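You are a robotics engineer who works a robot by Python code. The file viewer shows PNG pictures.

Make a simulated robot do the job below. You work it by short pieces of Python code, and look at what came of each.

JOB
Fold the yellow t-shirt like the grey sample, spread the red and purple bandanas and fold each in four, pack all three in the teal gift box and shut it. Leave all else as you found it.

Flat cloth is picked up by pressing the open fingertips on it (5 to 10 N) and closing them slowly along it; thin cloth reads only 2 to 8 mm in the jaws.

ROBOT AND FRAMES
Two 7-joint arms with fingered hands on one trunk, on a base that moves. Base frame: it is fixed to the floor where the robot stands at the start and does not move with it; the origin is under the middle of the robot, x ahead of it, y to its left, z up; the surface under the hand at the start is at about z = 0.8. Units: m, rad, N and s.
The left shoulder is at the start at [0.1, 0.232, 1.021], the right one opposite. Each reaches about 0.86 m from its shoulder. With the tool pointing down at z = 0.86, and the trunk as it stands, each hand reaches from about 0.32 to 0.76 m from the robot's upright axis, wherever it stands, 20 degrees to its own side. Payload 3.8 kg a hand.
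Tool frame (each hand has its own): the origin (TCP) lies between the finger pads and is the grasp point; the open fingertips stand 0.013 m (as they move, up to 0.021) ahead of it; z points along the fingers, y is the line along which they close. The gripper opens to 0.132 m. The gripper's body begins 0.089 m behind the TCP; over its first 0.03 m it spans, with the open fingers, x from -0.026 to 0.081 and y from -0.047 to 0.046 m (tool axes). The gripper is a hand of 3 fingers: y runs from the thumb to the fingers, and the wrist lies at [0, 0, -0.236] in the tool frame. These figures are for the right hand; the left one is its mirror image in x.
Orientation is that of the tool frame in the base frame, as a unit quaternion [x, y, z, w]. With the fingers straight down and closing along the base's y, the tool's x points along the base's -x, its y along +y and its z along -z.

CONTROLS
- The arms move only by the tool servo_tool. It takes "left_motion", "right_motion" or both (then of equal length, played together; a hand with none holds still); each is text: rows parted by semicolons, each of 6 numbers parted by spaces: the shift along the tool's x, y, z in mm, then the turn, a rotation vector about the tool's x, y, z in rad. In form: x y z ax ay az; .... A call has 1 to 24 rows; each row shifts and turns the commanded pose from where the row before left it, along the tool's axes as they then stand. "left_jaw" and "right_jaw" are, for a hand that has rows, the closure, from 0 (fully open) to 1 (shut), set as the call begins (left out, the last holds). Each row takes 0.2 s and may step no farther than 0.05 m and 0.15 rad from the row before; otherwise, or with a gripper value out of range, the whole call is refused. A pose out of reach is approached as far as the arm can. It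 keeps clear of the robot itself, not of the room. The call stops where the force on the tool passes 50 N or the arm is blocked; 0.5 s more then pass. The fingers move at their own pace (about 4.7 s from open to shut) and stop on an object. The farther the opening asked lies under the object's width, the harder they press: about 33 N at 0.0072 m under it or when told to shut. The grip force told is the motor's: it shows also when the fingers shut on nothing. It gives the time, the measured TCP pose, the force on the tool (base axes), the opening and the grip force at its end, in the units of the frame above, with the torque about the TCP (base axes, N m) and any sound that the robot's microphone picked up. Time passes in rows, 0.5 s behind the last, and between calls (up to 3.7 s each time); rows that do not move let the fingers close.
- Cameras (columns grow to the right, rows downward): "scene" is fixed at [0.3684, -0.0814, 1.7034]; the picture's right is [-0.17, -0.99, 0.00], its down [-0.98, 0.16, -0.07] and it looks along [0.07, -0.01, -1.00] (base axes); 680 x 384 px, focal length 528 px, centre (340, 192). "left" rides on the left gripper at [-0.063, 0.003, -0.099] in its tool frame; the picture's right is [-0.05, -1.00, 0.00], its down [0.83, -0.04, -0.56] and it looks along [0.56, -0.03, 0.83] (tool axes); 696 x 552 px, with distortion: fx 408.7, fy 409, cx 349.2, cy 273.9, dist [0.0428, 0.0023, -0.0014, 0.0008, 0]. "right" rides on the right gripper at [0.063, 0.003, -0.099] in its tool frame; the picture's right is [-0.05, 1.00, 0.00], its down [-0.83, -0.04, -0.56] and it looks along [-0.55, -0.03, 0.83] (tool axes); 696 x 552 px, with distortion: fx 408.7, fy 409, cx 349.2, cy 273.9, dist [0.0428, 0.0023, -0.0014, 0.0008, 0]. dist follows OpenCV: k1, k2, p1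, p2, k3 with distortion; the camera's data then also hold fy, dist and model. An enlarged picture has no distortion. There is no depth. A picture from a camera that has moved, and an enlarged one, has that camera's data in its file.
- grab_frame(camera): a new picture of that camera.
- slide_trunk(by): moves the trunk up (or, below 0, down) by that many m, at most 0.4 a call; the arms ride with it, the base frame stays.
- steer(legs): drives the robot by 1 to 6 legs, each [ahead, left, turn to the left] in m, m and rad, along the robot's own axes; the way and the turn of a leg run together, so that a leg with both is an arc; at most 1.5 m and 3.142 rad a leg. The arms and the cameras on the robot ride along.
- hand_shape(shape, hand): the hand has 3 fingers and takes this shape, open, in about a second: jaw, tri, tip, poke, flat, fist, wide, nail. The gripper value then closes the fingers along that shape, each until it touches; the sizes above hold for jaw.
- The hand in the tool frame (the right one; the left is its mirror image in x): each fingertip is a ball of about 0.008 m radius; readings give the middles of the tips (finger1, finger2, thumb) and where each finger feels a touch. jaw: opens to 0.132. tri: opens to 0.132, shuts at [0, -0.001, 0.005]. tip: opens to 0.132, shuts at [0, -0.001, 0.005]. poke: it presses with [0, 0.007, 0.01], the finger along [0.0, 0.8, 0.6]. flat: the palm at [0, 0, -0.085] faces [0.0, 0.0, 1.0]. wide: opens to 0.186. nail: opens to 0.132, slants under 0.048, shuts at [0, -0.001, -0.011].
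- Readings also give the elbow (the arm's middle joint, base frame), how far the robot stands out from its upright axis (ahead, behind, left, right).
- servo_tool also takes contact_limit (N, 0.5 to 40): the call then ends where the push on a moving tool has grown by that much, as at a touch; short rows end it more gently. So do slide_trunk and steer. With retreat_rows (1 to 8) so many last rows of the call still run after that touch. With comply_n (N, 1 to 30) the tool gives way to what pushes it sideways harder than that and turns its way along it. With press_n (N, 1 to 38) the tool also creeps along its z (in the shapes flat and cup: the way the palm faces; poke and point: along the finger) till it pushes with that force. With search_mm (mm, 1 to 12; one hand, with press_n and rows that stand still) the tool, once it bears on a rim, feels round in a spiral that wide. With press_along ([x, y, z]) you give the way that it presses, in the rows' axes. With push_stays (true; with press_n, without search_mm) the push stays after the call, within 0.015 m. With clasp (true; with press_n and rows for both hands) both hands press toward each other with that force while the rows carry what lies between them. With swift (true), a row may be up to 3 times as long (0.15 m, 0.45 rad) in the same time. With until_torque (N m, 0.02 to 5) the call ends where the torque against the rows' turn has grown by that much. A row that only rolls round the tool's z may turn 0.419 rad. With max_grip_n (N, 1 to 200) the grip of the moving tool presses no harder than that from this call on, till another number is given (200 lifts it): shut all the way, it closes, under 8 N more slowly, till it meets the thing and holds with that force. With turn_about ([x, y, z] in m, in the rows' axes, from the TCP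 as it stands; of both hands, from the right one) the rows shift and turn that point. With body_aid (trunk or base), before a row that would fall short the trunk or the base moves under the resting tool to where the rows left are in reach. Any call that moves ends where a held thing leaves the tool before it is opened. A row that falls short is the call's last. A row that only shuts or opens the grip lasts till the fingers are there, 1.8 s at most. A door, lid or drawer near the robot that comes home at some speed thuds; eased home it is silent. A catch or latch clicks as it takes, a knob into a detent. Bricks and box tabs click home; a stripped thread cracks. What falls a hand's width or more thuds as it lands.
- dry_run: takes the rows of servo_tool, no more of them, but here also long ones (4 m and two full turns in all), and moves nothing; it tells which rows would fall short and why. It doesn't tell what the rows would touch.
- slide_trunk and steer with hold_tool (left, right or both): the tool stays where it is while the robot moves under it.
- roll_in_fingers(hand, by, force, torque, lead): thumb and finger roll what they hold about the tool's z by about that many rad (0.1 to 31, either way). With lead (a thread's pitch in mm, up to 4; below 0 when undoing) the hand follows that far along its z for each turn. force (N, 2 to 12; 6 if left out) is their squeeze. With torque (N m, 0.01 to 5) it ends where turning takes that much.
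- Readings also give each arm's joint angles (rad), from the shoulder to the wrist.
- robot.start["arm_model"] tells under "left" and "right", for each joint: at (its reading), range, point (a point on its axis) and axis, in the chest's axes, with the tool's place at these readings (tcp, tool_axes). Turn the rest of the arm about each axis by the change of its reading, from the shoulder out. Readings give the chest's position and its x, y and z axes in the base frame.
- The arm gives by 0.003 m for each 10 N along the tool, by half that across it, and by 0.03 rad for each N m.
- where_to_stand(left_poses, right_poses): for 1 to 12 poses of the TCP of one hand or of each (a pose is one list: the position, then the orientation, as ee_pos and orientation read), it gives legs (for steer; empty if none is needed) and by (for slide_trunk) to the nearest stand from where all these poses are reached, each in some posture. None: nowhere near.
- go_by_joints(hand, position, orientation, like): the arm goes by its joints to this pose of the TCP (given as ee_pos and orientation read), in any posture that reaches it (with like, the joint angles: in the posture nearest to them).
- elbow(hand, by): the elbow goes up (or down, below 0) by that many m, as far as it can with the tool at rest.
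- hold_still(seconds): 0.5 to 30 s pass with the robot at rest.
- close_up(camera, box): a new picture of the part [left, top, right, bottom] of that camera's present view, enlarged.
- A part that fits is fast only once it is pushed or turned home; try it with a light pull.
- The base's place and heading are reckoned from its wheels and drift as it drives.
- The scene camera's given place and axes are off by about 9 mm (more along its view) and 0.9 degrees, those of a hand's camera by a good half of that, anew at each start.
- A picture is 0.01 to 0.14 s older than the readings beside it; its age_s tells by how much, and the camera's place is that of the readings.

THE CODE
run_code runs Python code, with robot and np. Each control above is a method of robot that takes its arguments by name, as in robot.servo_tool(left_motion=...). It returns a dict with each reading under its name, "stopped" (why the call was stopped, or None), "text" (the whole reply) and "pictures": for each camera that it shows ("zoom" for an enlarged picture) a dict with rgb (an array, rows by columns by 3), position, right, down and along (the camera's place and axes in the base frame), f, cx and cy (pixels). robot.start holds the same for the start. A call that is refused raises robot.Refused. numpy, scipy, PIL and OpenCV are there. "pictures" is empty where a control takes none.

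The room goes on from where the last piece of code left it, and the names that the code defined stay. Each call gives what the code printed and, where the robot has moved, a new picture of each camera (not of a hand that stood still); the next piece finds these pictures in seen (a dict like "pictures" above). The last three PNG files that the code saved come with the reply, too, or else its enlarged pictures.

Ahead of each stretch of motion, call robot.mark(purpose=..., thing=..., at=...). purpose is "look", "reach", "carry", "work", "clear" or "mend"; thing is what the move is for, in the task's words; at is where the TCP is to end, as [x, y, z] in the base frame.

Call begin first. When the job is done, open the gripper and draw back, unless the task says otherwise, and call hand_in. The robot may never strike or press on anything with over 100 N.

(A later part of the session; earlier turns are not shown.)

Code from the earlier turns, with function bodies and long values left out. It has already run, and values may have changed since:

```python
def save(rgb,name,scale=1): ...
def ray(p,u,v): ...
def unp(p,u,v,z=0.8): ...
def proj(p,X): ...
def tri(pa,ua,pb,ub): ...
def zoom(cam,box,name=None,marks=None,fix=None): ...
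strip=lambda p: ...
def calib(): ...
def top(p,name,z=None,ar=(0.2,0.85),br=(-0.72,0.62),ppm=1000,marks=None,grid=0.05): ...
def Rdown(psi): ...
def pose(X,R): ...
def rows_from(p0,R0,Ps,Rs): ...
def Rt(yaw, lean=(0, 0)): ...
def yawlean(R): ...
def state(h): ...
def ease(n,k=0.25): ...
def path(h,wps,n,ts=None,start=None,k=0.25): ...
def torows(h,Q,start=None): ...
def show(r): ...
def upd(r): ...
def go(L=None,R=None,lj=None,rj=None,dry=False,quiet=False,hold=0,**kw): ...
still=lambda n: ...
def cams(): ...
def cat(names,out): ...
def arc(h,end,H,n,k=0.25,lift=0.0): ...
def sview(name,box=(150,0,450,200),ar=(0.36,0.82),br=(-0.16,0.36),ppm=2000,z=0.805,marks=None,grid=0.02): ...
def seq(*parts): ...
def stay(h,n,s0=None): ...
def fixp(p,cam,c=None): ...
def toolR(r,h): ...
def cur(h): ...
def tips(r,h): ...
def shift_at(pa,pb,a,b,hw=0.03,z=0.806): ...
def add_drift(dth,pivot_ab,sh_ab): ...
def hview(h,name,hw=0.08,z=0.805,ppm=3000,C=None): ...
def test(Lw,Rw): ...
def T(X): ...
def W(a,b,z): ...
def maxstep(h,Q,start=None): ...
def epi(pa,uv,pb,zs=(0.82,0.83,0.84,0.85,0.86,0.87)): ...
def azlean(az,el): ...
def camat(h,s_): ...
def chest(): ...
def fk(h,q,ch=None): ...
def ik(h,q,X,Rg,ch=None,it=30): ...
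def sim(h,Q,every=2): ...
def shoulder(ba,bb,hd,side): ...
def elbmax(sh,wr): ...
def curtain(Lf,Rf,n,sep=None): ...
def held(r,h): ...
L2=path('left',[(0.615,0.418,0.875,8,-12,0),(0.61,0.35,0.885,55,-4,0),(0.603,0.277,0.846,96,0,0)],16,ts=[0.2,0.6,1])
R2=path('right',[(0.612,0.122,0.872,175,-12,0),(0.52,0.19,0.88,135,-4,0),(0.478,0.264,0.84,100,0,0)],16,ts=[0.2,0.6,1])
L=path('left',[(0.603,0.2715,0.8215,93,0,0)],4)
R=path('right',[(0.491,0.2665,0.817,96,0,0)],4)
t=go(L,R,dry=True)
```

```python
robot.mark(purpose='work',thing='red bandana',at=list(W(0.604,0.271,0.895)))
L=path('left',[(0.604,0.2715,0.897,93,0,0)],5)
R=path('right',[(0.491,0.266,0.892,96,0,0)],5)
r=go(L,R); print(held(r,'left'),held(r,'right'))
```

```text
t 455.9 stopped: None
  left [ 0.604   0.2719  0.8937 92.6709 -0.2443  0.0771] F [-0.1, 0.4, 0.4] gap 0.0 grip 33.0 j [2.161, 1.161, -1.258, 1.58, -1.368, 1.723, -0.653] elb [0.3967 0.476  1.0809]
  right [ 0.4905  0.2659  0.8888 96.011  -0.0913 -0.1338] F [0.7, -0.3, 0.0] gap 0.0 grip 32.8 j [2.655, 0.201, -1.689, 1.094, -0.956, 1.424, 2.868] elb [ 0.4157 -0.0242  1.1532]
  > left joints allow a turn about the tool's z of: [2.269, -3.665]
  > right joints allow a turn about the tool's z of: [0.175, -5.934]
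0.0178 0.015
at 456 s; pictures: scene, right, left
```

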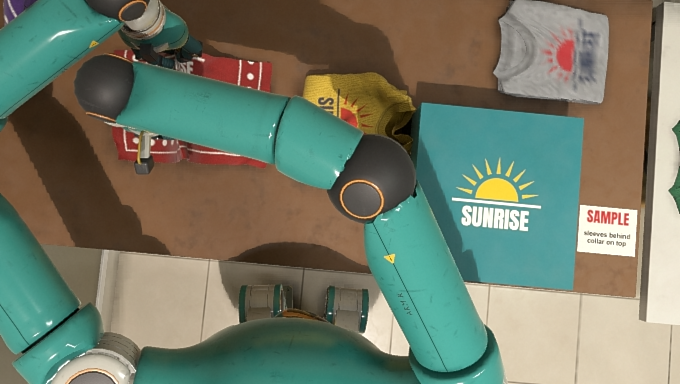

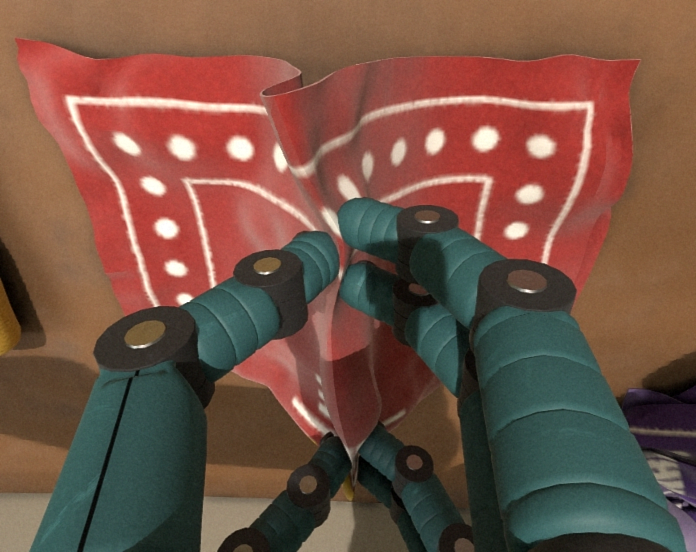

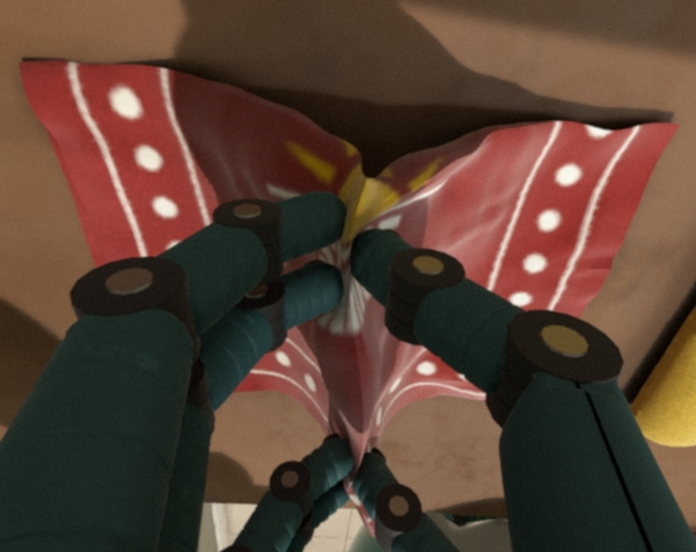

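```python
def pair(keys,n,ts=None,sep=None,dz=None,k=0.25,s0=None):
    l0,r0=(state('left'),state('right')) if s0 is None else s0
    d=l0[:2]-r0[:2]; s=np.linalg.norm(d); ph=np.degrees(np.arctan2(d[1],d[0])); m=(l0+r0)/2; dz0=l0[2]-r0[2]
    K=np.array([[*m[:3],ph,m[4],m[5]]]+[list(q) for q in keys],float)
    Q=path('left',K[1:],n,ts=ts,start=K[0],k=k); u=ease(n,k)
    S=s+((sep or s)-s)*u; DZ=dz0+((dz0 if dz is None else dz)-dz0)*u
    c,sn=np.cos(np.radians(Q[:,3])),np.sin(np.radians(Q[:,3]))
    L=Q.copy();R=Q.copy()
    for X,sg,x0 in((L,1,l0),(R,-1,r0)):
        X[:,0]+=sg*S/2*c; X[:,1]+=sg*S/2*sn; X[:,2]+=sg*DZ/2; X[:,3]=x0[3]+Q[:,3]-ph
        X[:,4:]+=(x0[4:]-m[4:])*(1-u[:,None])
    return L,R
L,R=pair([(0.56,0.262,0.985,10,3,0),(0.66,0.225,1.01,55,20,0),(0.755,0.195,0.995,90,34,0)],20,ts=[0.28,0.65,1])
print(maxstep('left',L),maxstep('right',R),L[-1],R[-1])
t=go(L,R,dry=True); sim('left',L,5); sim('right',R,5)
```

```text
(np.float64(21.533959227229904), np.float64(0.16803514513339168)) (np.float64(29.794754571904097), np.float64(0.16787432799567656)) [  0.755    0.2518   0.9974 179.6539  34.       0.    ] [  0.755    0.1382   0.9926 182.994   34.       0.    ]
every row is in reach
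left fingertips at the last pose, as now bent (base frame): [[0.795, 0.055, 0.988], [0.788, 0.032, 0.989], [0.804, 0.04, 1.0]]
right fingertips at the last pose, as now bent (base frame): [[0.76, -0.08, 0.984], [0.766, -0.057, 0.984], [0.774, -0.071, 0.993]]
0 [0.604 0.272 0.898] elb [0.394 0.477 1.082] wr [0.605 0.272 1.134] q [ 2.17  1.16 -1.26  1.58 -1.36  1.73 -0.65] err 0.0
5 [0.614 0.272 0.984] elb [0.394 0.459 1.119] wr [0.604 0.271 1.22 ] q [ 2.32  1.13 -1.23  1.44 -1.33  1.86 -0.6 ] err 0.0
10 [0.674 0.274 1.011] elb [0.395 0.451 1.131] wr [0.611 0.273 1.238] q [ 2.37  1.11 -1.25  1.36 -1.48  1.72 -0.07] err 0.0
15 [0.731 0.261 1.007] elb [0.402 0.447 1.121] wr [0.617 0.261 1.214] q [ 2.34  1.09 -1.27  1.38 -1.66  1.5   0.54] err 0.0
19 [0.755 0.252 0.997] elb [0.408 0.443 1.112] wr [0.623 0.252 1.193] q [ 2.3   1.06 -1.28  1.39 -1.75  1.41  0.8 ] err 0.0
0 [0.491 0.266 0.893] elb [ 0.416 -0.022  1.154] wr [0.491 0.266 1.129] q [ 2.66  0.2  -1.69  1.09 -0.95  1.43  2.86] err 0.0
5 [0.502 0.254 0.979] elb [ 0.399 -0.029  1.188] wr [0.491 0.254 1.215] q [ 2.76  0.24 -1.63  0.98 -0.93  1.59  2.69] err 0.0
10 [0.592 0.195 1.006] elb [ 0.417 -0.08   1.2  ] wr [0.528 0.196 1.233] q [ 2.75  0.41 -1.64  1.08 -1.17  1.54  2.03] err 0.0
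15 [0.706 0.151 1.002] elb [ 0.438 -0.104  1.18 ] wr [0.592 0.151 1.209] q [ 2.66  0.47 -1.69  1.02 -1.41  1.39  1.31] err 0.0
19 [0.755 0.138 0.993] elb [ 0.446 -0.102  1.163] wr [0.623 0.138 1.188] q [ 2.61  0.46 -1.72  0.93 -1.5   1.3   1.03] err 0.0
at 456 s; pictures: scene
```

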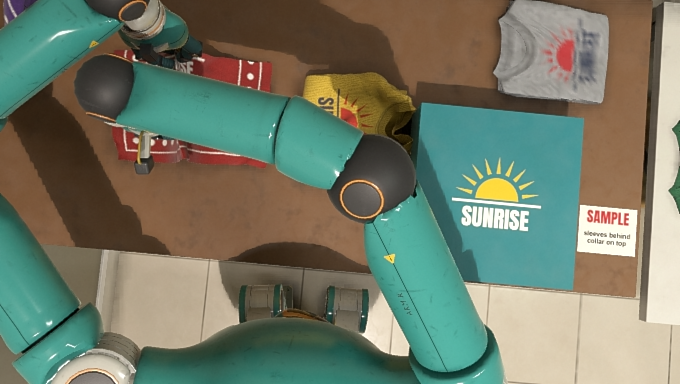

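```python
robot.mark(purpose='work',thing='red bandana',at=list(W(0.755,0.252,0.997)))
r=go(L,R,swift=True); print(held(r,'left'),held(r,'right'))
```

```text
t 460.4 stopped: None
  left [  0.7559   0.2488   0.9986 179.5862  34.3895  -0.2849] F [-1.3, -5.8, -0.5] gap 0.0 grip 33.3 j [2.316, 1.061, -1.29, 1.388, -1.747, 1.398, 0.805] elb [0.4093 0.4402 1.1142]
  right [  0.7539   0.1399   0.9918 183.37    33.6688   0.486 ] F [1.7, 5.9, -0.1] gap 0.0 grip 32.7 j [2.608, 0.463, -1.705, 0.93, -1.504, 1.306, 1.025] elb [ 0.4455 -0.1042  1.1611]
  > left joints allow a turn about the tool's z of: [3.665, -2.269]
  > right joints allow a turn about the tool's z of: [1.92, -4.014]
0.0166 0.0124
at 461 s; pictures: scene, right, left
```

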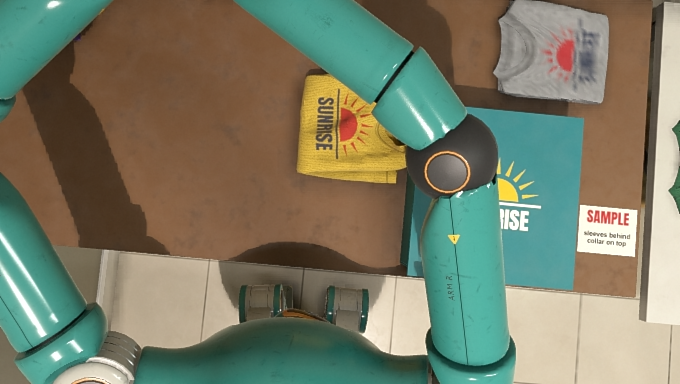

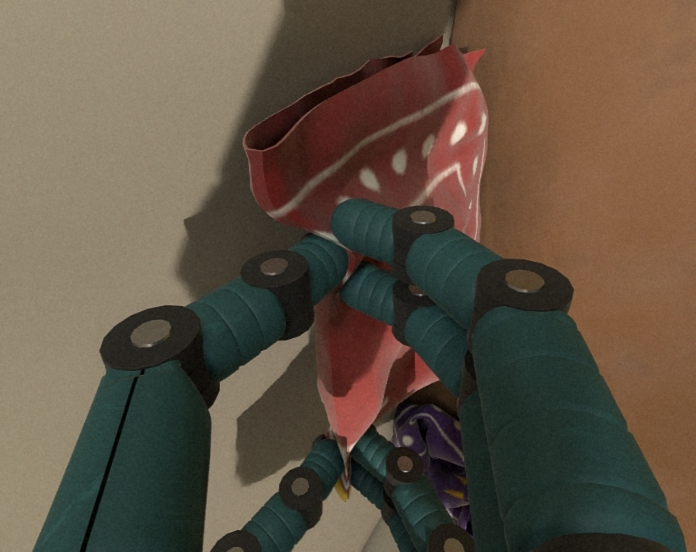

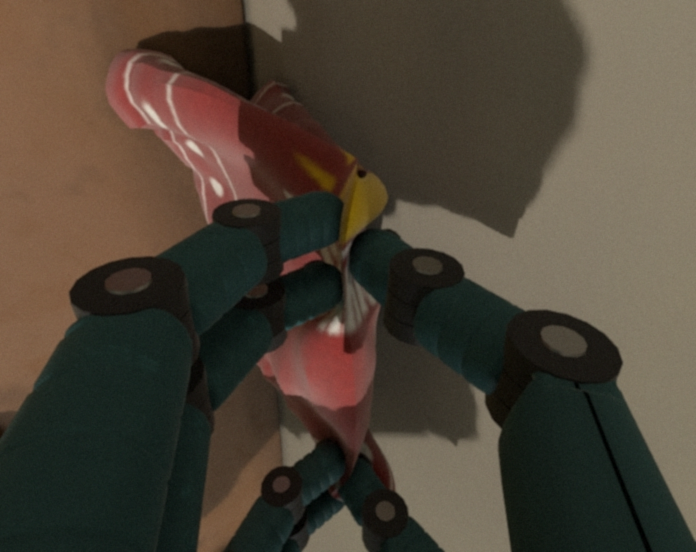

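```python
C=cams()
for z in (0.82,0.84,0.86,0.88):
    print(z,T(unp(C['left'],112,80,z)).round(3),T(unp(C['left'],275,85,z)).round(3),T(unp(C['right'],485,50,z)).round(3),T(unp(C['right'],445,37,z)).round(3),T(unp(C['right'],440,385,z)).round(3))
zl=fixp(zoom('left',(90,30,400,280),'zl.png'),'left')
zr=fixp(zoom('right',(230,20,510,240),'zr.png'),'right')
```

```text
0.82 [0.729 0.271 0.82 ] [0.818 0.264 0.82 ] [0.778 0.106 0.82 ] [0.802 0.101 0.82 ] [0.767 0.372 0.82 ]
0.84 [0.726 0.274 0.84 ] [0.809 0.268 0.84 ] [0.772 0.104 0.84 ] [0.794 0.099 0.84 ] [0.762 0.349 0.84 ]
0.86 [0.724 0.277 0.86 ] [0.799 0.272 0.86 ] [0.766 0.101 0.86 ] [0.786 0.097 0.86 ] [0.756 0.326 0.86 ]
0.88 [0.721 0.28  0.88 ] [0.79  0.276 0.88 ] [0.759 0.099 0.88 ] [0.778 0.095 0.88 ] [0.751 0.303 0.88 ]
at 461 s; pictures: zl.png, zr.png
```

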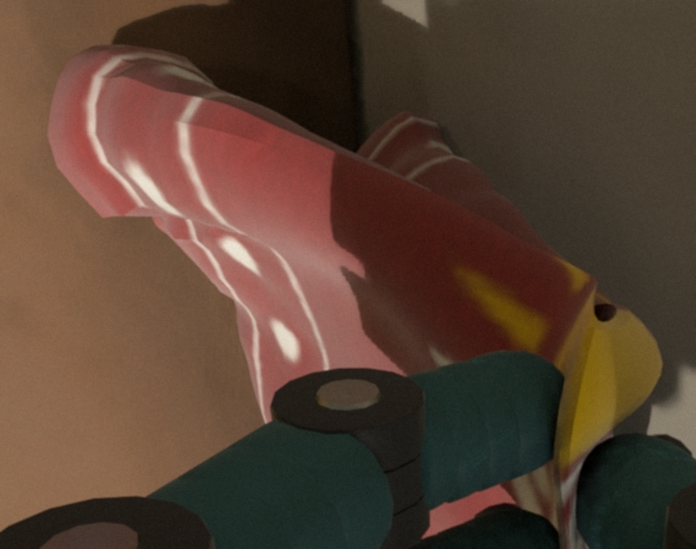

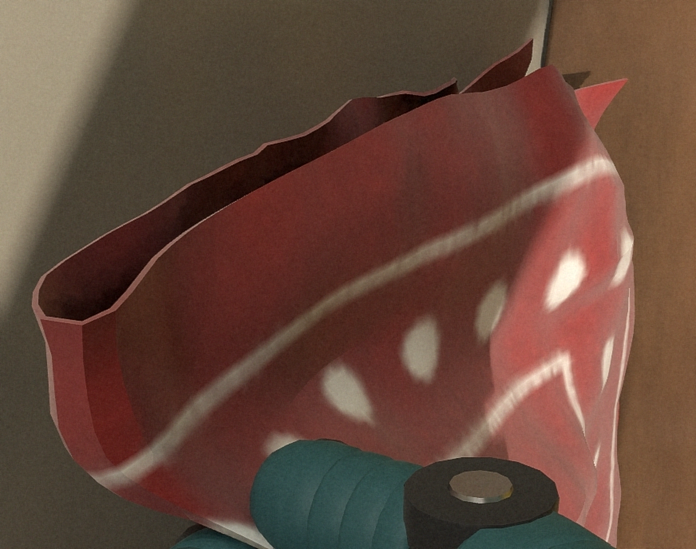

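```python
robot.mark(purpose='work',thing='red bandana',at=list(W(0.572,0.252,0.833)))
L,R=pair([(0.74,0.197,0.962,90,32,0),(0.68,0.198,0.905,90,27,0),(0.615,0.198,0.853,90,22,0),(0.572,0.198,0.831,90,19,0)],14,ts=[0.2,0.52,0.82,1],sep=0.105,dz=0.004)
t=go(L,R,dry=True)
if 'every row' in t:
    r=go(L,R)
    sview('s.png',box=(130,0,340,170),ar=(0.50,0.78),br=(0.0,0.36),ppm=2400)
```

```text
every row is in reach
left fingertips at the last pose, as now bent (base frame): [[0.614, 0.106, 0.825], [0.608, 0.083, 0.826], [0.625, 0.091, 0.832]]
right fingertips at the last pose, as now bent (base frame): [[0.588, -0.025, 0.823], [0.592, -0.001, 0.821], [0.6, -0.015, 0.827]]
t 464.5 stopped: None
  left [  0.5709   0.253    0.833  180.7571  18.7836   0.2847] F [-0.4, -2.8, 0.2] gap 0.0 grip 33.2 j [2.077, 1.319, -1.337, 2.108, -1.712, 1.403, 1.251] elb [0.3626 0.5175 1.0699]
  right [  0.5741   0.1451   0.828  183.8053  19.3804  -0.3516] F [0.5, 2.9, 0.4] gap 0.0 grip 33.1 j [2.539, 0.553, -1.77, 1.651, -1.501, 1.223, 1.602] elb [ 0.4597 -0.1369  1.1461]
  > left joints allow a turn about the tool's z of: [4.189, -1.745]
  > right joints allow a turn about the tool's z of: [1.396, -4.538]
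at 464 s; pictures: scene, right, left, s.png
```

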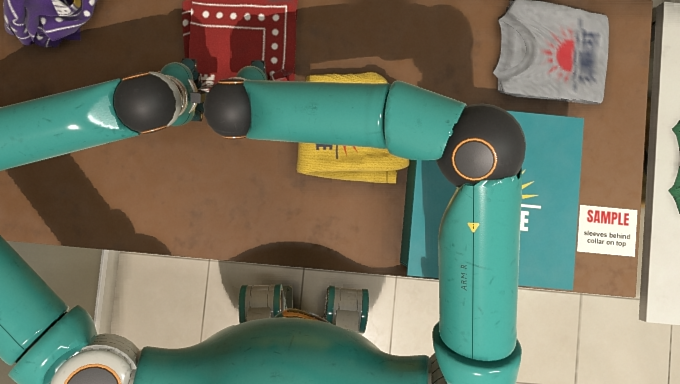

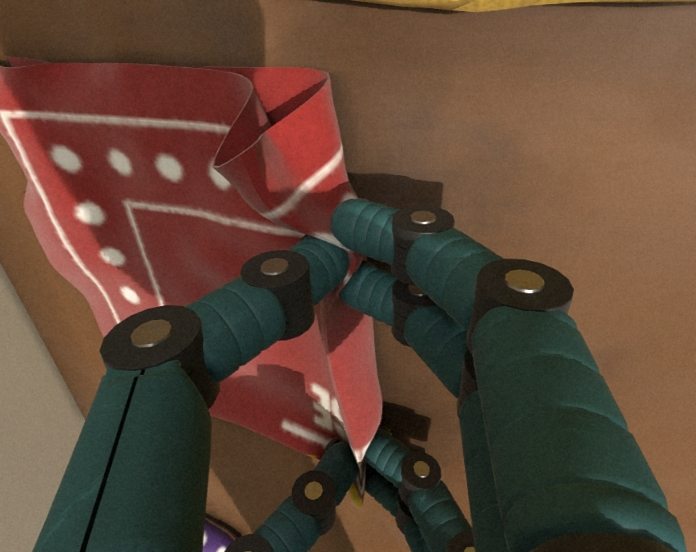

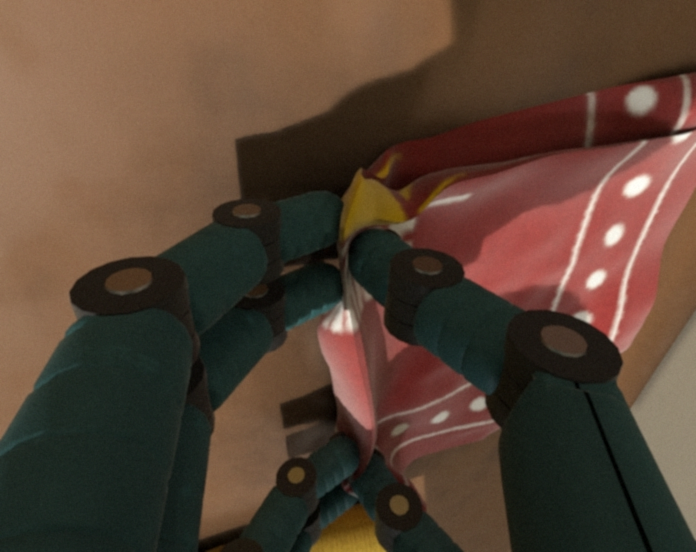

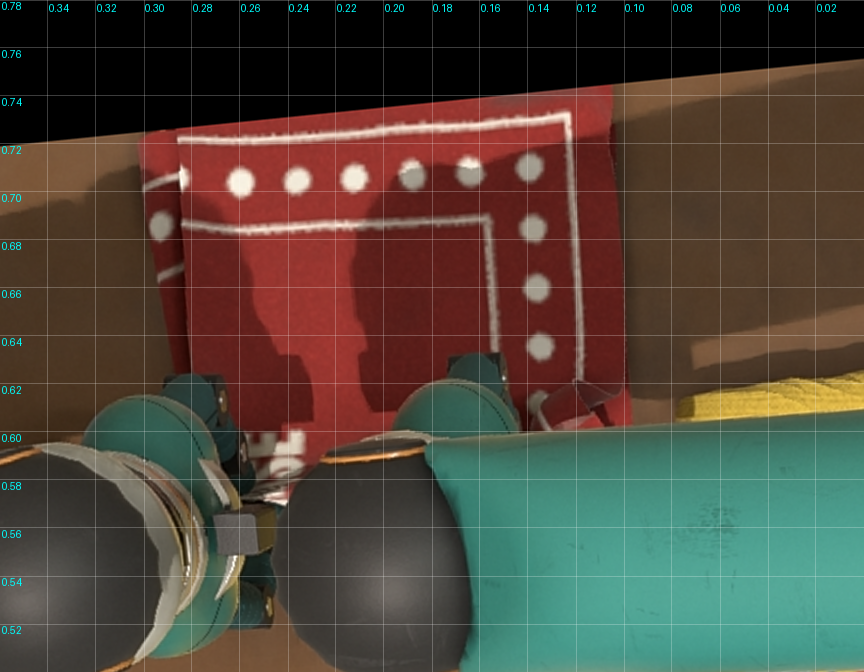

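```python
robot.mark(purpose='clear',thing='red bandana',at=list(W(0.535,0.253,0.834)))
L=path('left',[(0.565,0.254,0.833,180,18,0),(0.528,0.256,0.834,180,12,0)],9,ts=[0.4,1],k=0.2)
R=path('right',[(0.568,0.143,0.828,183,18,0),(0.531,0.137,0.829,183,12,0)],9,ts=[0.4,1],k=0.2)
t=go(L,R,dry=True)
if 'every row' in t:
    r=go(L,R,lj=0.78,rj=0.78)
```

```text
every row is in reach
left fingertips at the last pose, as now bent (base frame): [[0.573, 0.12, 0.827], [0.567, 0.097, 0.827], [0.585, 0.105, 0.832]]
right fingertips at the last pose, as now bent (base frame): [[0.543, -0.021, 0.824], [0.548, 0.003, 0.823], [0.556, -0.011, 0.828]]
t 466.7 stopped: None
  left [  0.5273   0.256    0.8346 180.053   12.0048  -0.3356] F [0.1, 0.5, 0.1] gap 0.0294 grip 0.0 j [2.077, 1.363, -1.309, 2.169, -1.574, 1.452, 1.241] elb [0.3517 0.5263 1.073 ]
  right [  0.5311   0.1359   0.829  183.1662  11.922    0.0577] F [0.3, 0.0, -0.1] gap 0.0285 grip 0.0 j [2.529, 0.6, -1.717, 1.731, -1.393, 1.251, 1.613] elb [ 0.4606 -0.1521  1.146 ]
  > left joints allow a turn about the tool's z of: [4.189, -1.745]
  > right joints allow a turn about the tool's z of: [1.396, -4.538]
at 467 s; pictures: scene, right, left
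```

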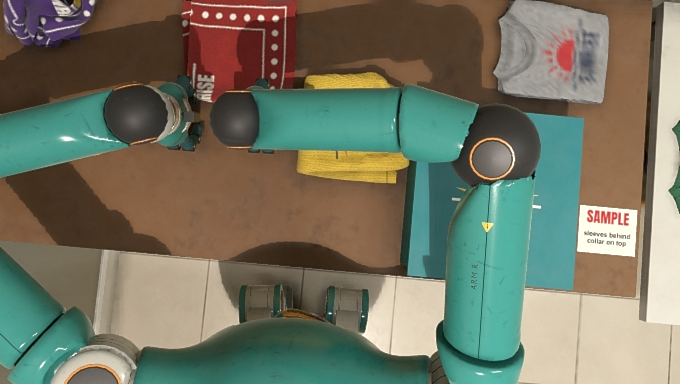

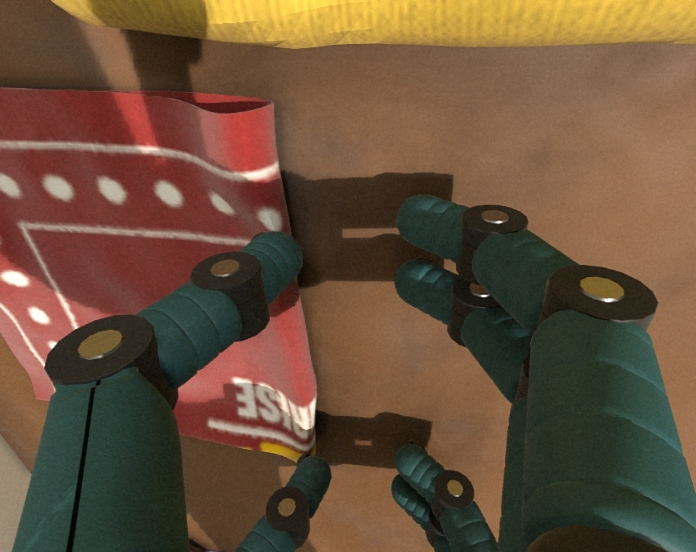

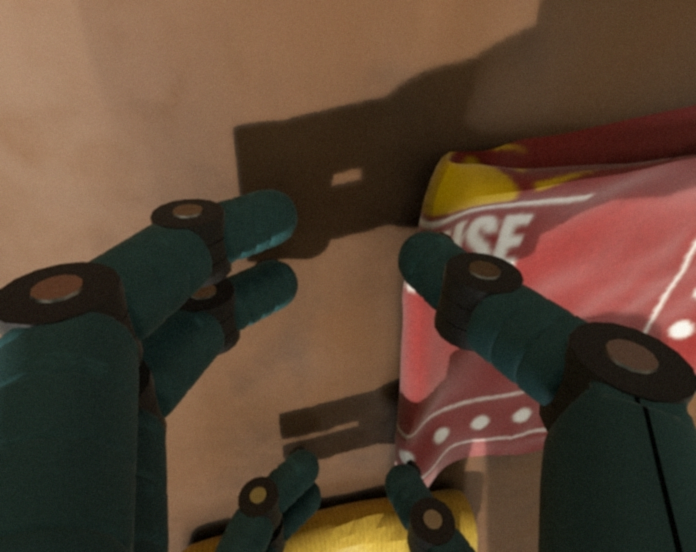

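```python
robot.mark(purpose='reach',thing='red bandana',at=list(W(0.645,0.15,0.82)))
L=path('left',[(0.53,0.275,0.875,180,8,0),(0.60,0.41,0.915,175,0,0),(0.635,0.475,0.915,172,0,0)],11,ts=[0.25,0.7,1])
R=path('right',[(0.55,0.138,0.862,183,8,0),(0.615,0.147,0.858,183,2,0),(0.645,0.15,0.817,183,0,0)],11,ts=[0.28,0.62,1])
t=go(L,R,dry=True); sim('left',L,5)
if 'every row' in t:
    r=go(L,R)
```

```text
every row is in reach
left fingertips at the last pose, as now bent (base frame): [[0.722, 0.309, 0.911], [0.712, 0.287, 0.91], [0.76, 0.28, 0.912]]
right fingertips at the last pose, as now bent (base frame): [[0.636, -0.033, 0.812], [0.641, -0.01, 0.811], [0.685, -0.032, 0.813]]
0 [0.527 0.256 0.84 ] elb [0.35  0.527 1.076] wr [0.48  0.258 1.072] q [ 2.09  1.36 -1.3   2.16 -1.55  1.46  1.23] err 0.0001
5 [0.575 0.364 0.909] elb [0.331 0.538 1.092] wr [0.569 0.364 1.145] q [ 2.15  1.43 -1.27  1.7  -1.33  1.71  0.67] err 0.0
10 [0.635 0.475 0.915] elb [0.347 0.526 1.087] wr [0.635 0.475 1.151] q [ 2.14  1.37 -1.31  1.2  -1.41  1.77  0.14] err 0.0001
t 469.3 stopped: None
  left [  0.6356   0.4753   0.915  171.8417  -0.1617  -0.0103] F [-0.1, 0.1, 0.3] gap 0.0294 grip 0.1 j [2.142, 1.367, -1.306, 1.187, -1.415, 1.777, 0.129] elb [0.3506 0.5233 1.0871]
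  right [  0.6446   0.1503   0.8163 182.8237  -0.0929   0.0672] F [0.6, -0.3, -0.2] gap 0.0285 grip 0.0 j [2.349, 0.387, -1.649, 0.925, -1.206, 1.454, 1.0] elb [ 0.4724 -0.0959  1.0769]
  > left joints allow a turn about the tool's z of: [3.142, -2.793]
  > right joints allow a turn about the tool's z of: [2.094, -4.014]
at 469 s; pictures: scene, right, left
```

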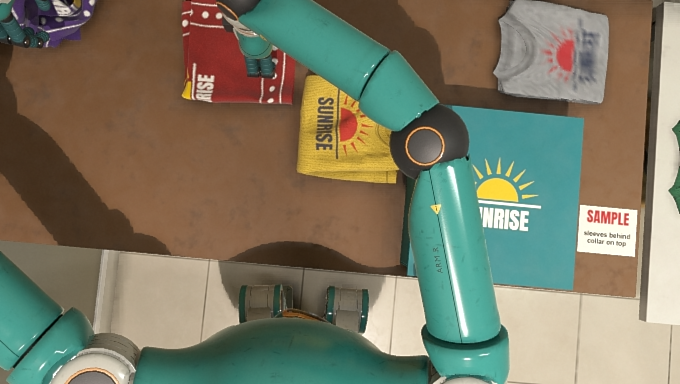

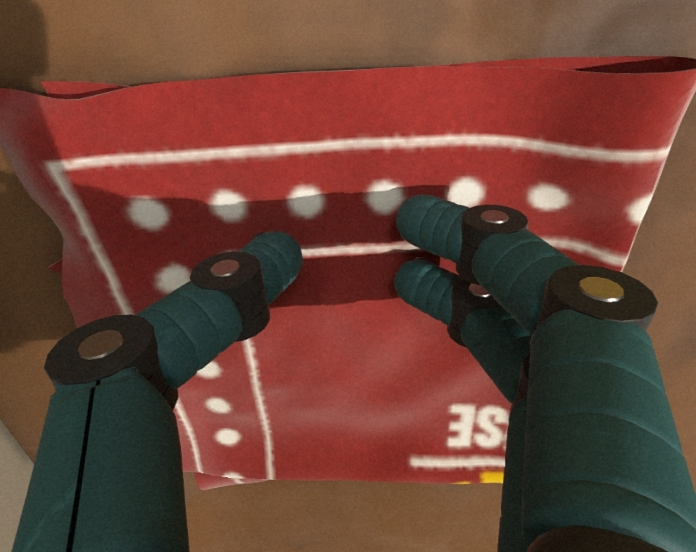

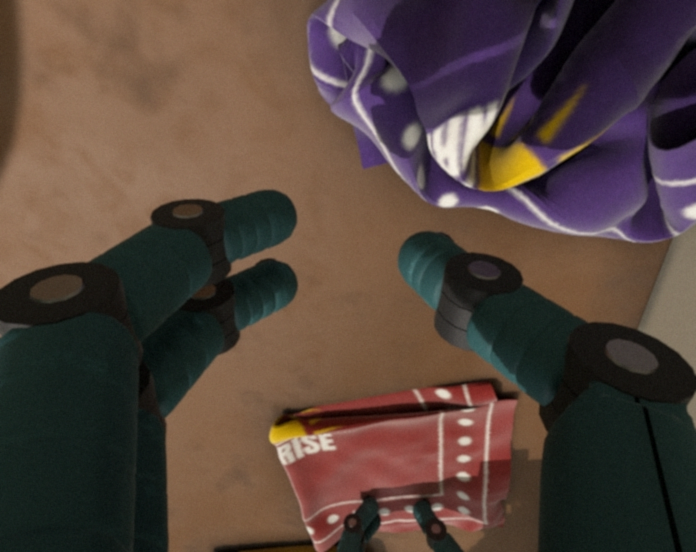

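```python
C=cams()
for n,uv,z in [('far left',(517,401),0.808),('far right',(503,522),0.808),('near left',(270,430),0.815),('wall',(640,325),0.80),('wall2',(668,243),0.80)]:
    print(n,T(unp(C['left'],*uv,z)).round(3))
for n,uv,z in [('far right',(2,90),0.81),('far',(50,265),0.805),('far left',(200,488),0.808),('near right',(694,60),0.815),('wall',(2,428),0.8),('wall',(33,470),0.8)]:
    print(n,T(unp(C['right'],*uv,z)).round(3))
sview('s.png',box=(150,0,450,200),ar=(0.5,0.78),br=(-0.12,0.32),ppm=2200,z=0.815)
```

```text
far left [0.74  0.279 0.808]
far right [0.748 0.103 0.808]
near left [0.552 0.269 0.815]
wall [0.813 0.341 0.8  ]
wall2 [0.81  0.403 0.8  ]
far right [0.726 0.109 0.81 ]
far [0.74  0.162 0.805]
far left [0.717 0.29  0.808]
near right [0.568 0.103 0.815]
wall [0.799 0.251 0.8  ]
wall [0.799 0.284 0.8  ]
at 469 s; pictures: s.png
```

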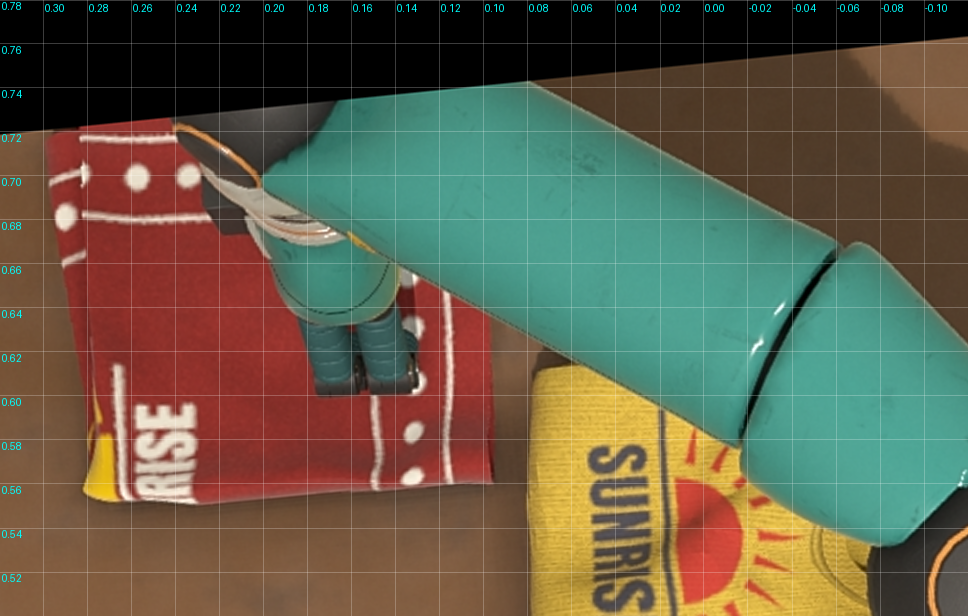

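```python
robot.mark(purpose='carry',thing='red bandana',at=list(W(0.705,0.045,0.814)))
z0=state('right')[2]
R=path('right',[(0.682,0.145,z0),(0.701,0.128,z0),(0.705,0.10,z0),(0.706,0.045,z0)],13)
t=go(None,R,dry=True)
if 'every row' in t:
    r=go(None,still(2),press_n=2.5,quiet=True); print(state('right'),r['right_force'])
    z0=state('right')[2]
    R=path('right',[(0.682,0.145,z0),(0.701,0.128,z0),(0.705,0.10,z0),(0.706,0.045,z0)],13)
    r=go(None,R,press_n=2.5)
```

```text
every row is in reach
right fingertips at the last pose, as now bent (base frame): [[0.667, -0.151, 0.812], [0.673, -0.128, 0.811], [0.716, -0.15, 0.813]]
[  0.6445   0.1502   0.8153 182.8237  -0.0929   0.0672] [0.4, -0.1, 0.0]
t 472.9 stopped: None
  left [  0.6354   0.4753   0.9153 171.9044  -0.0861   0.0757] F [-0.2, 0.5, 0.2] gap 0.0294 grip 0.0 j [2.143, 1.367, -1.306, 1.19, -1.417, 1.775, 0.133] elb [0.3506 0.5233 1.0871]
  right [  0.7063   0.0445   0.8139 182.8237  -0.0929   0.0672] F [1.1, 0.9, 3.2] gap 0.0288 grip 0.0 j [2.285, 0.572, -1.653, 0.888, -1.234, 1.47, 0.778] elb [ 0.484  -0.1582  1.0701]
  > right joints allow a turn about the tool's z of: [2.269, -3.665]
at 473 s; pictures: scene, right
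```

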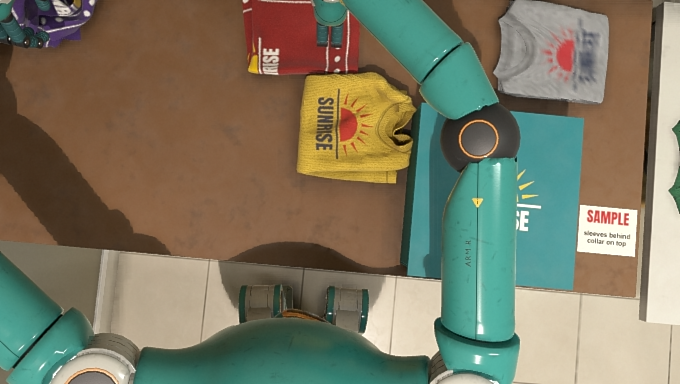

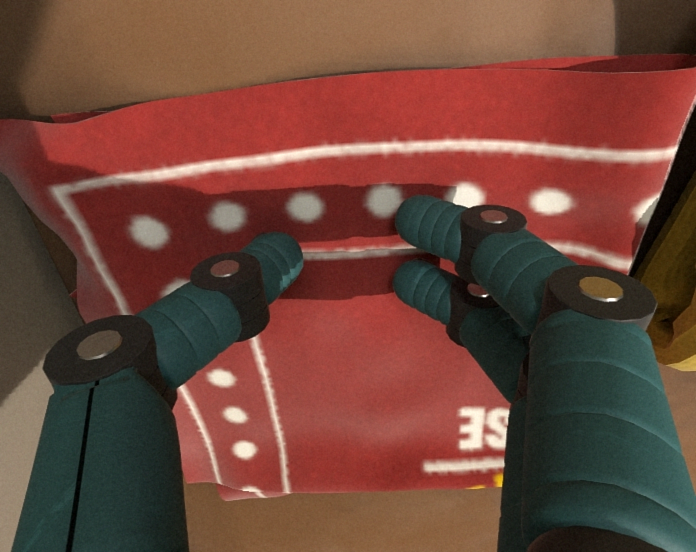

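```python
zl=fixp(zoom('left',(290,0,560,230),'zl.png'),'left')
C=cams(); top(C['left'],'l.png',z=0.803,ar=(0.58,0.80),br=(0.40,0.60),ppm=4000,grid=0.02)
zs=fixp(zoom('scene',(0,0,110,62),'zs.png'),'scene')
```

```text
at 473 s; pictures: zl.png, l.png, zs.png
```

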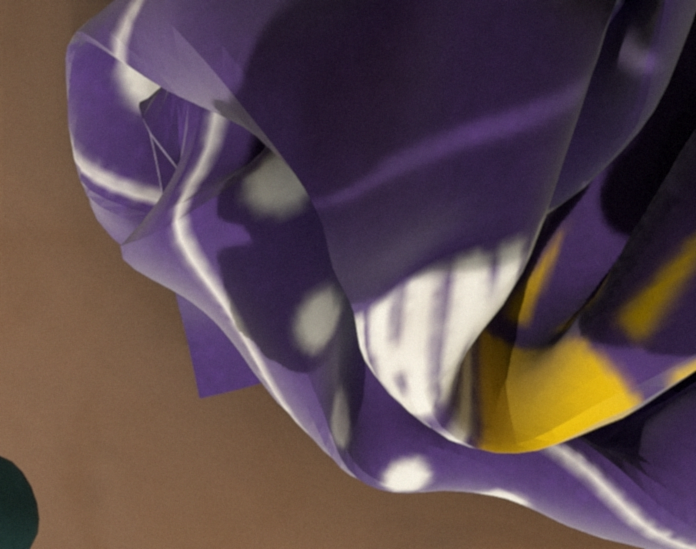

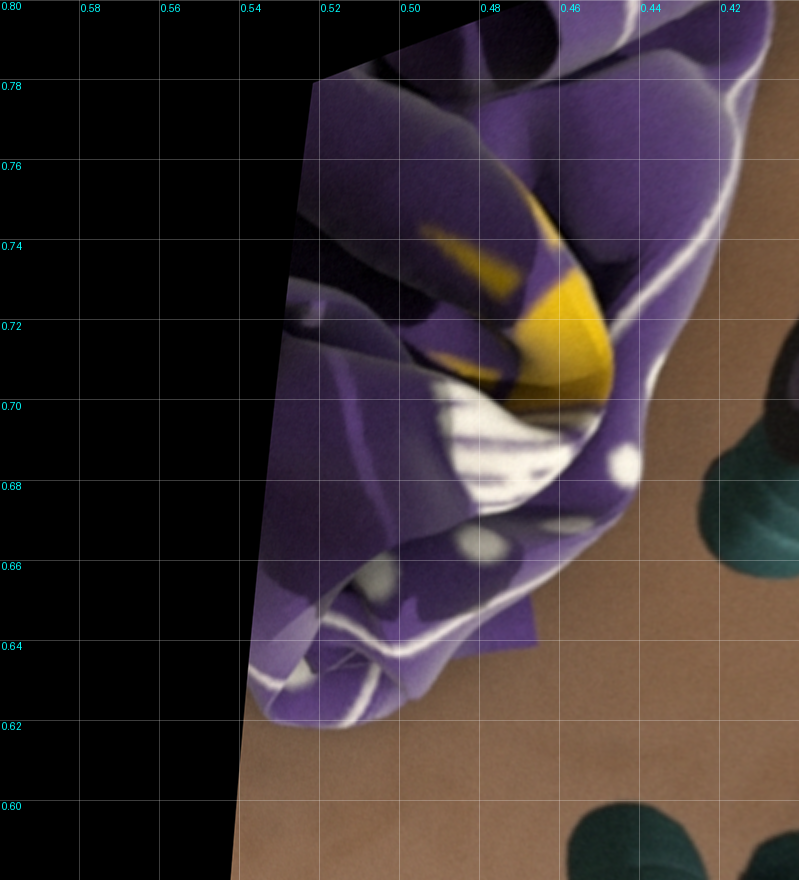

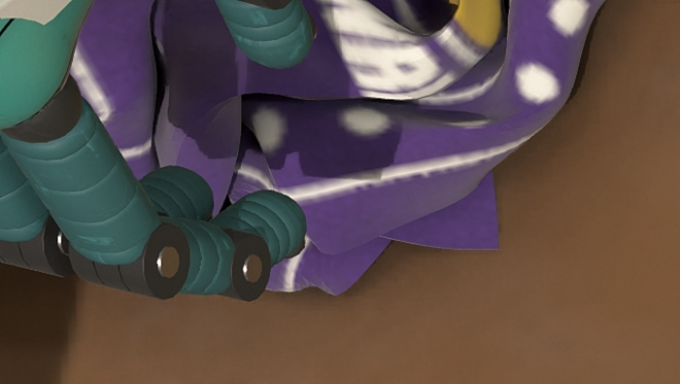

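```python
for n,a_,b_ in [('knee',(178,222),(283,198)),('tip',(122,248),(322,255)),('cdot',(275,180),(265,127)),('dot2',(317,320),(365,119)),('dot4',(407,473),(538,83)),('flat corner',(200,398),(498,249)),('low edge',(75,160),(287,290)),('low edge2',(95,225),(338,295))]:
    X,e=tri(zl,a_,zs,b_); print(n,T(X).round(3),round(e,4))
```

```text
knee [0.637 0.508 0.838] 0.002
tip [0.626 0.502 0.826] 0.0025
cdot [0.653 0.513 0.842] 0.0001
dot2 [0.66  0.489 0.837] 0.0007
dot4 [0.679 0.453 0.822] 0.0008
flat corner [0.638 0.466 0.805] 0.0016
low edge [0.619 0.516 0.816] 0.003
low edge2 [0.62  0.504 0.812] 0.0037
at 473 s; pictures: none, as the robot has not moved
```

```python
robot.mark(purpose='reach',thing='purple bandana',at=list(W(0.634,0.503,0.836)))
L=path('left',[(0.634,0.501,0.875,196,0,0),(0.634,0.502,0.836,199,0,0)],9,ts=[0.55,1])
R=path('right',[(0.70,0.05,0.86,183,0,3),(0.64,0.12,0.92,190,0,25)],9,ts=[0.35,1])
t=go(L,R,dry=True); sim('left',L,8)
if 'every row' in t:
    r=go(L,R)
```

```text
every row is in reach
left fingertips at the last pose, as now bent (base frame): [[0.72, 0.326, 0.831], [0.722, 0.302, 0.831], [0.768, 0.317, 0.832]]
right fingertips at the last pose, as now bent (base frame): [[0.626, -0.06, 0.908], [0.628, -0.039, 0.918], [0.672, -0.055, 0.917]]
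0 [0.635 0.479 0.912] elb [0.347 0.526 1.086] wr [0.636 0.478 1.149] q [ 2.14  1.37 -1.31  1.19 -1.42  1.77  0.17] err 0.0
8 [0.634 0.502 0.836] elb [0.338 0.54  1.061] wr [0.634 0.502 1.072] q [ 1.99  1.41 -1.35  1.23 -1.41  1.59  0.56] err 0.0
t 475.2 stopped: None
  left [  0.6333   0.502    0.8361 198.9007  -0.0421   0.4112] F [-0.1, 0.4, 0.1] gap 0.0294 grip 0.0 j [2.007, 1.41, -1.361, 1.234, -1.412, 1.593, 0.562] elb [0.3393 0.5383 1.061 ]
  right [  0.6397   0.1205   0.919  189.8514  -0.0631  24.9322] F [0.4, -0.3, -0.2] gap 0.0288 grip 0.1 j [2.327, 0.812, -1.419, 1.319, -1.101, 1.265, 0.885] elb [ 0.473  -0.2293  1.1029]
  > left joints allow a turn about the tool's z of: [3.491, -2.443]
  > right joints allow a turn about the tool's z of: [2.793, -3.84]
at 475 s; pictures: scene, right, left
```

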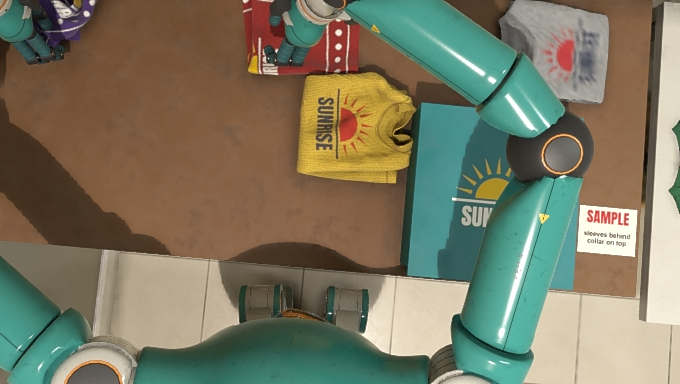

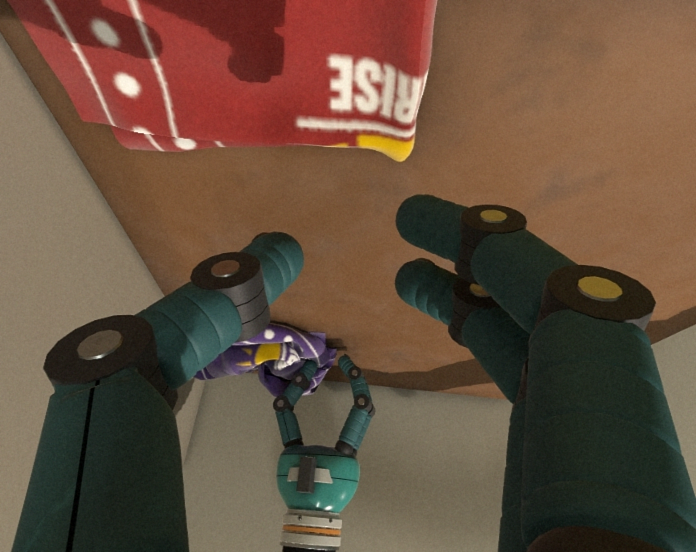

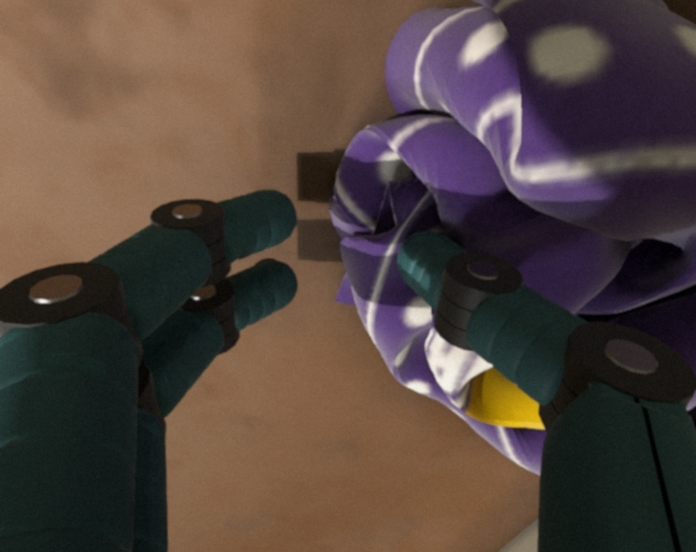

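```python
zl=fixp(zoom('left',(260,150,480,330),'zl.png'),'left')
zr=fixp(zoom('right',(265,310,380,410),'zr.png'),'right')
```

```text
at 475 s; pictures: zl.png, zr.png
```

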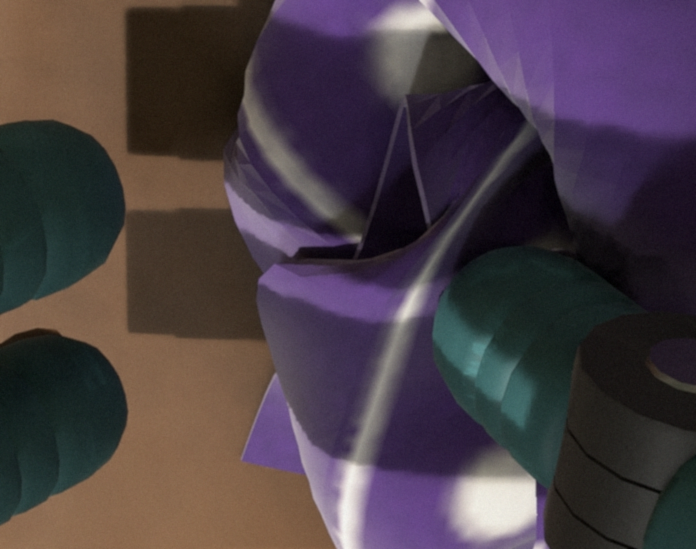

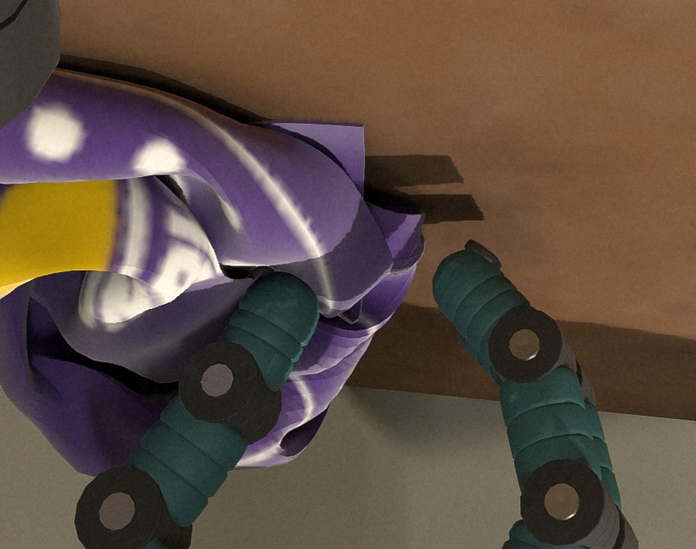

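```python
robot.mark(purpose='work',thing='purple bandana',at=list(W(0.638,0.503,0.833)))
rows='; '.join(['0 -1.0 0.6 0 0 0']*5+['0 0 0 0 0 0']*5)
r=go(rows,None,lj=1); print(held(r,'left'),r['left_fingertips'])
```

```text
t 477.7 stopped: None
  left [  0.6382   0.5034   0.8338 198.9007   0.0057   0.2563] F [0.2, 0.3, 0.6] gap 0.0 grip 32.9 j [2.004, 1.395, -1.361, 1.204, -1.415, 1.592, 0.546] elb [0.3431 0.5362 1.0599]
  right [  0.6399   0.1203   0.9193 189.8514  -0.0631  24.9322] F [0.3, -0.3, -0.1] gap 0.0288 grip 0.1 j [2.327, 0.81, -1.417, 1.318, -1.1, 1.265, 0.881] elb [ 0.4731 -0.2285  1.103 ]
  > left joints allow a turn about the tool's z of: [3.491, -2.443]
-0.0144 [[-0.0122, -0.006, 0.0007], [0.0118, -0.0101, 0.0002], [0.0008, 0.0084, -0.0032]]
at 478 s; pictures: scene, left
```

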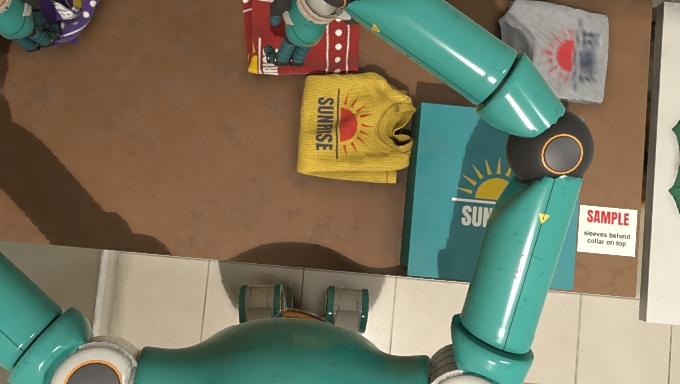

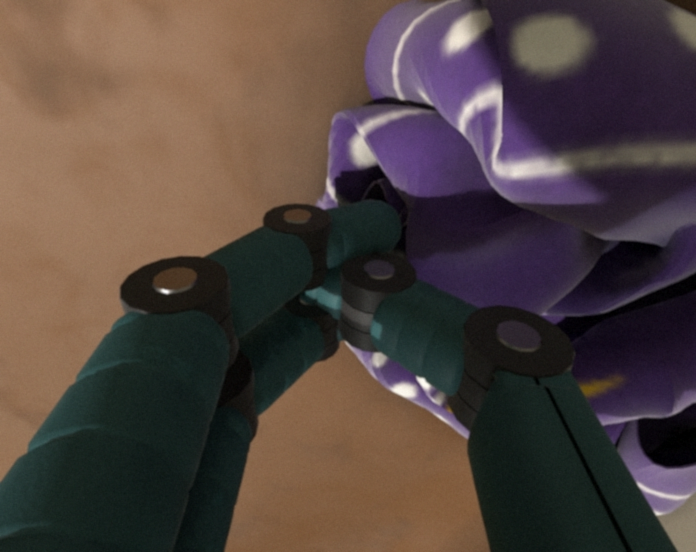

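```python
pA=fixp(robot.grab_frame(camera='left')['pictures']['left'],'left')
robot.mark(purpose='mend',thing='purple bandana',at=list(W(0.64,0.53,0.915)))
L=path('left',[(0.634,0.503,0.875,190,0,0),(0.638,0.525,0.915,100,0,0)],14,ts=[0.3,1])
print(maxstep('left',L))
t=go(L,None,dry=True); sim('left',L,13)
if 'every row' in t:
    r=go(L,None,lj=0.66,swift=True)
```

```text
(np.float64(11.993644150132187), np.float64(0.2489))
every row is in reach
left fingertips at the last pose, as now bent (base frame): [[0.766, 0.329, 0.913], [0.742, 0.329, 0.914], [0.756, 0.348, 0.917]]
0 [0.638 0.503 0.837] elb [0.341 0.538 1.061] wr [0.638 0.502 1.073] q [ 2.01  1.4  -1.36  1.2  -1.41  1.6   0.54] err 0.0
13 [0.638 0.525 0.915] elb [0.347 0.527 1.083] wr [0.638 0.525 1.151] q [ 2.13  1.37 -1.29  1.04 -1.46  1.79 -1.29] err 0.0001
t 483.2 stopped: None
  left [  0.6379   0.5252   0.9143 100.0274   0.0252  -0.1118] F [-0.2, 0.6, 0.4] gap 0.0454 grip 0.1 j [2.119, 1.374, -1.281, 1.035, -1.459, 1.792, -1.288] elb [0.3492 0.5253 1.0821]
  right [  0.6398   0.1204   0.9195 189.8514  -0.0631  24.9322] F [0.2, -0.2, -0.2] gap 0.0288 grip 0.1 j [2.327, 0.812, -1.417, 1.318, -1.1, 1.267, 0.883] elb [ 0.4731 -0.2285  1.103 ]
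  > left joints allow a turn about the tool's z of: [1.571, -4.189]
at 483 s; pictures: scene, left
```

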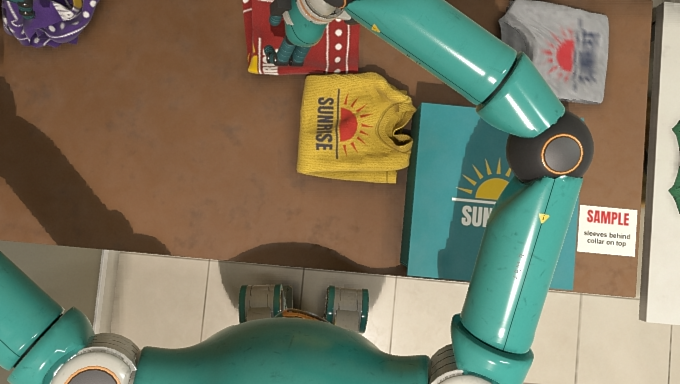

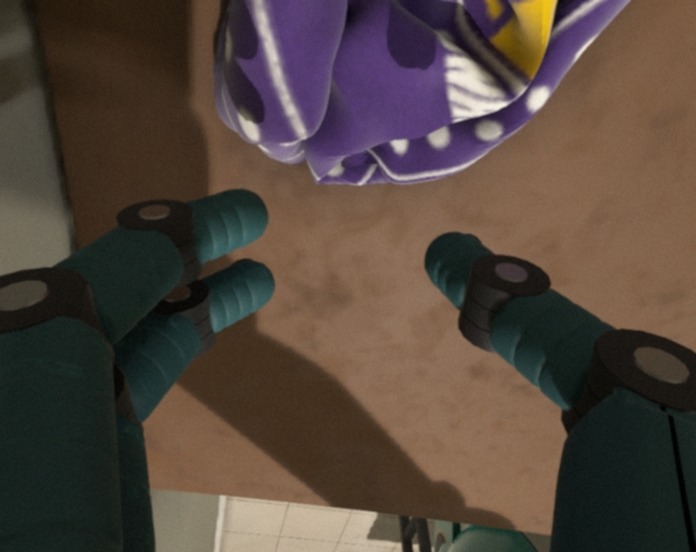

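```python
zs=fixp(zoom('scene',(0,0,110,62),'zs.png'),'scene')
zl=fixp(zoom('left',(190,0,470,220),'zl.png'),'left')
pB=fixp(robot.grab_frame(camera='left')['pictures']['left'],'left')
zr=fixp(zoom('right',(190,300,380,410),'zr.png'),'right')
```

```text
at 483 s; pictures: zs.png, zl.png, zr.png
```

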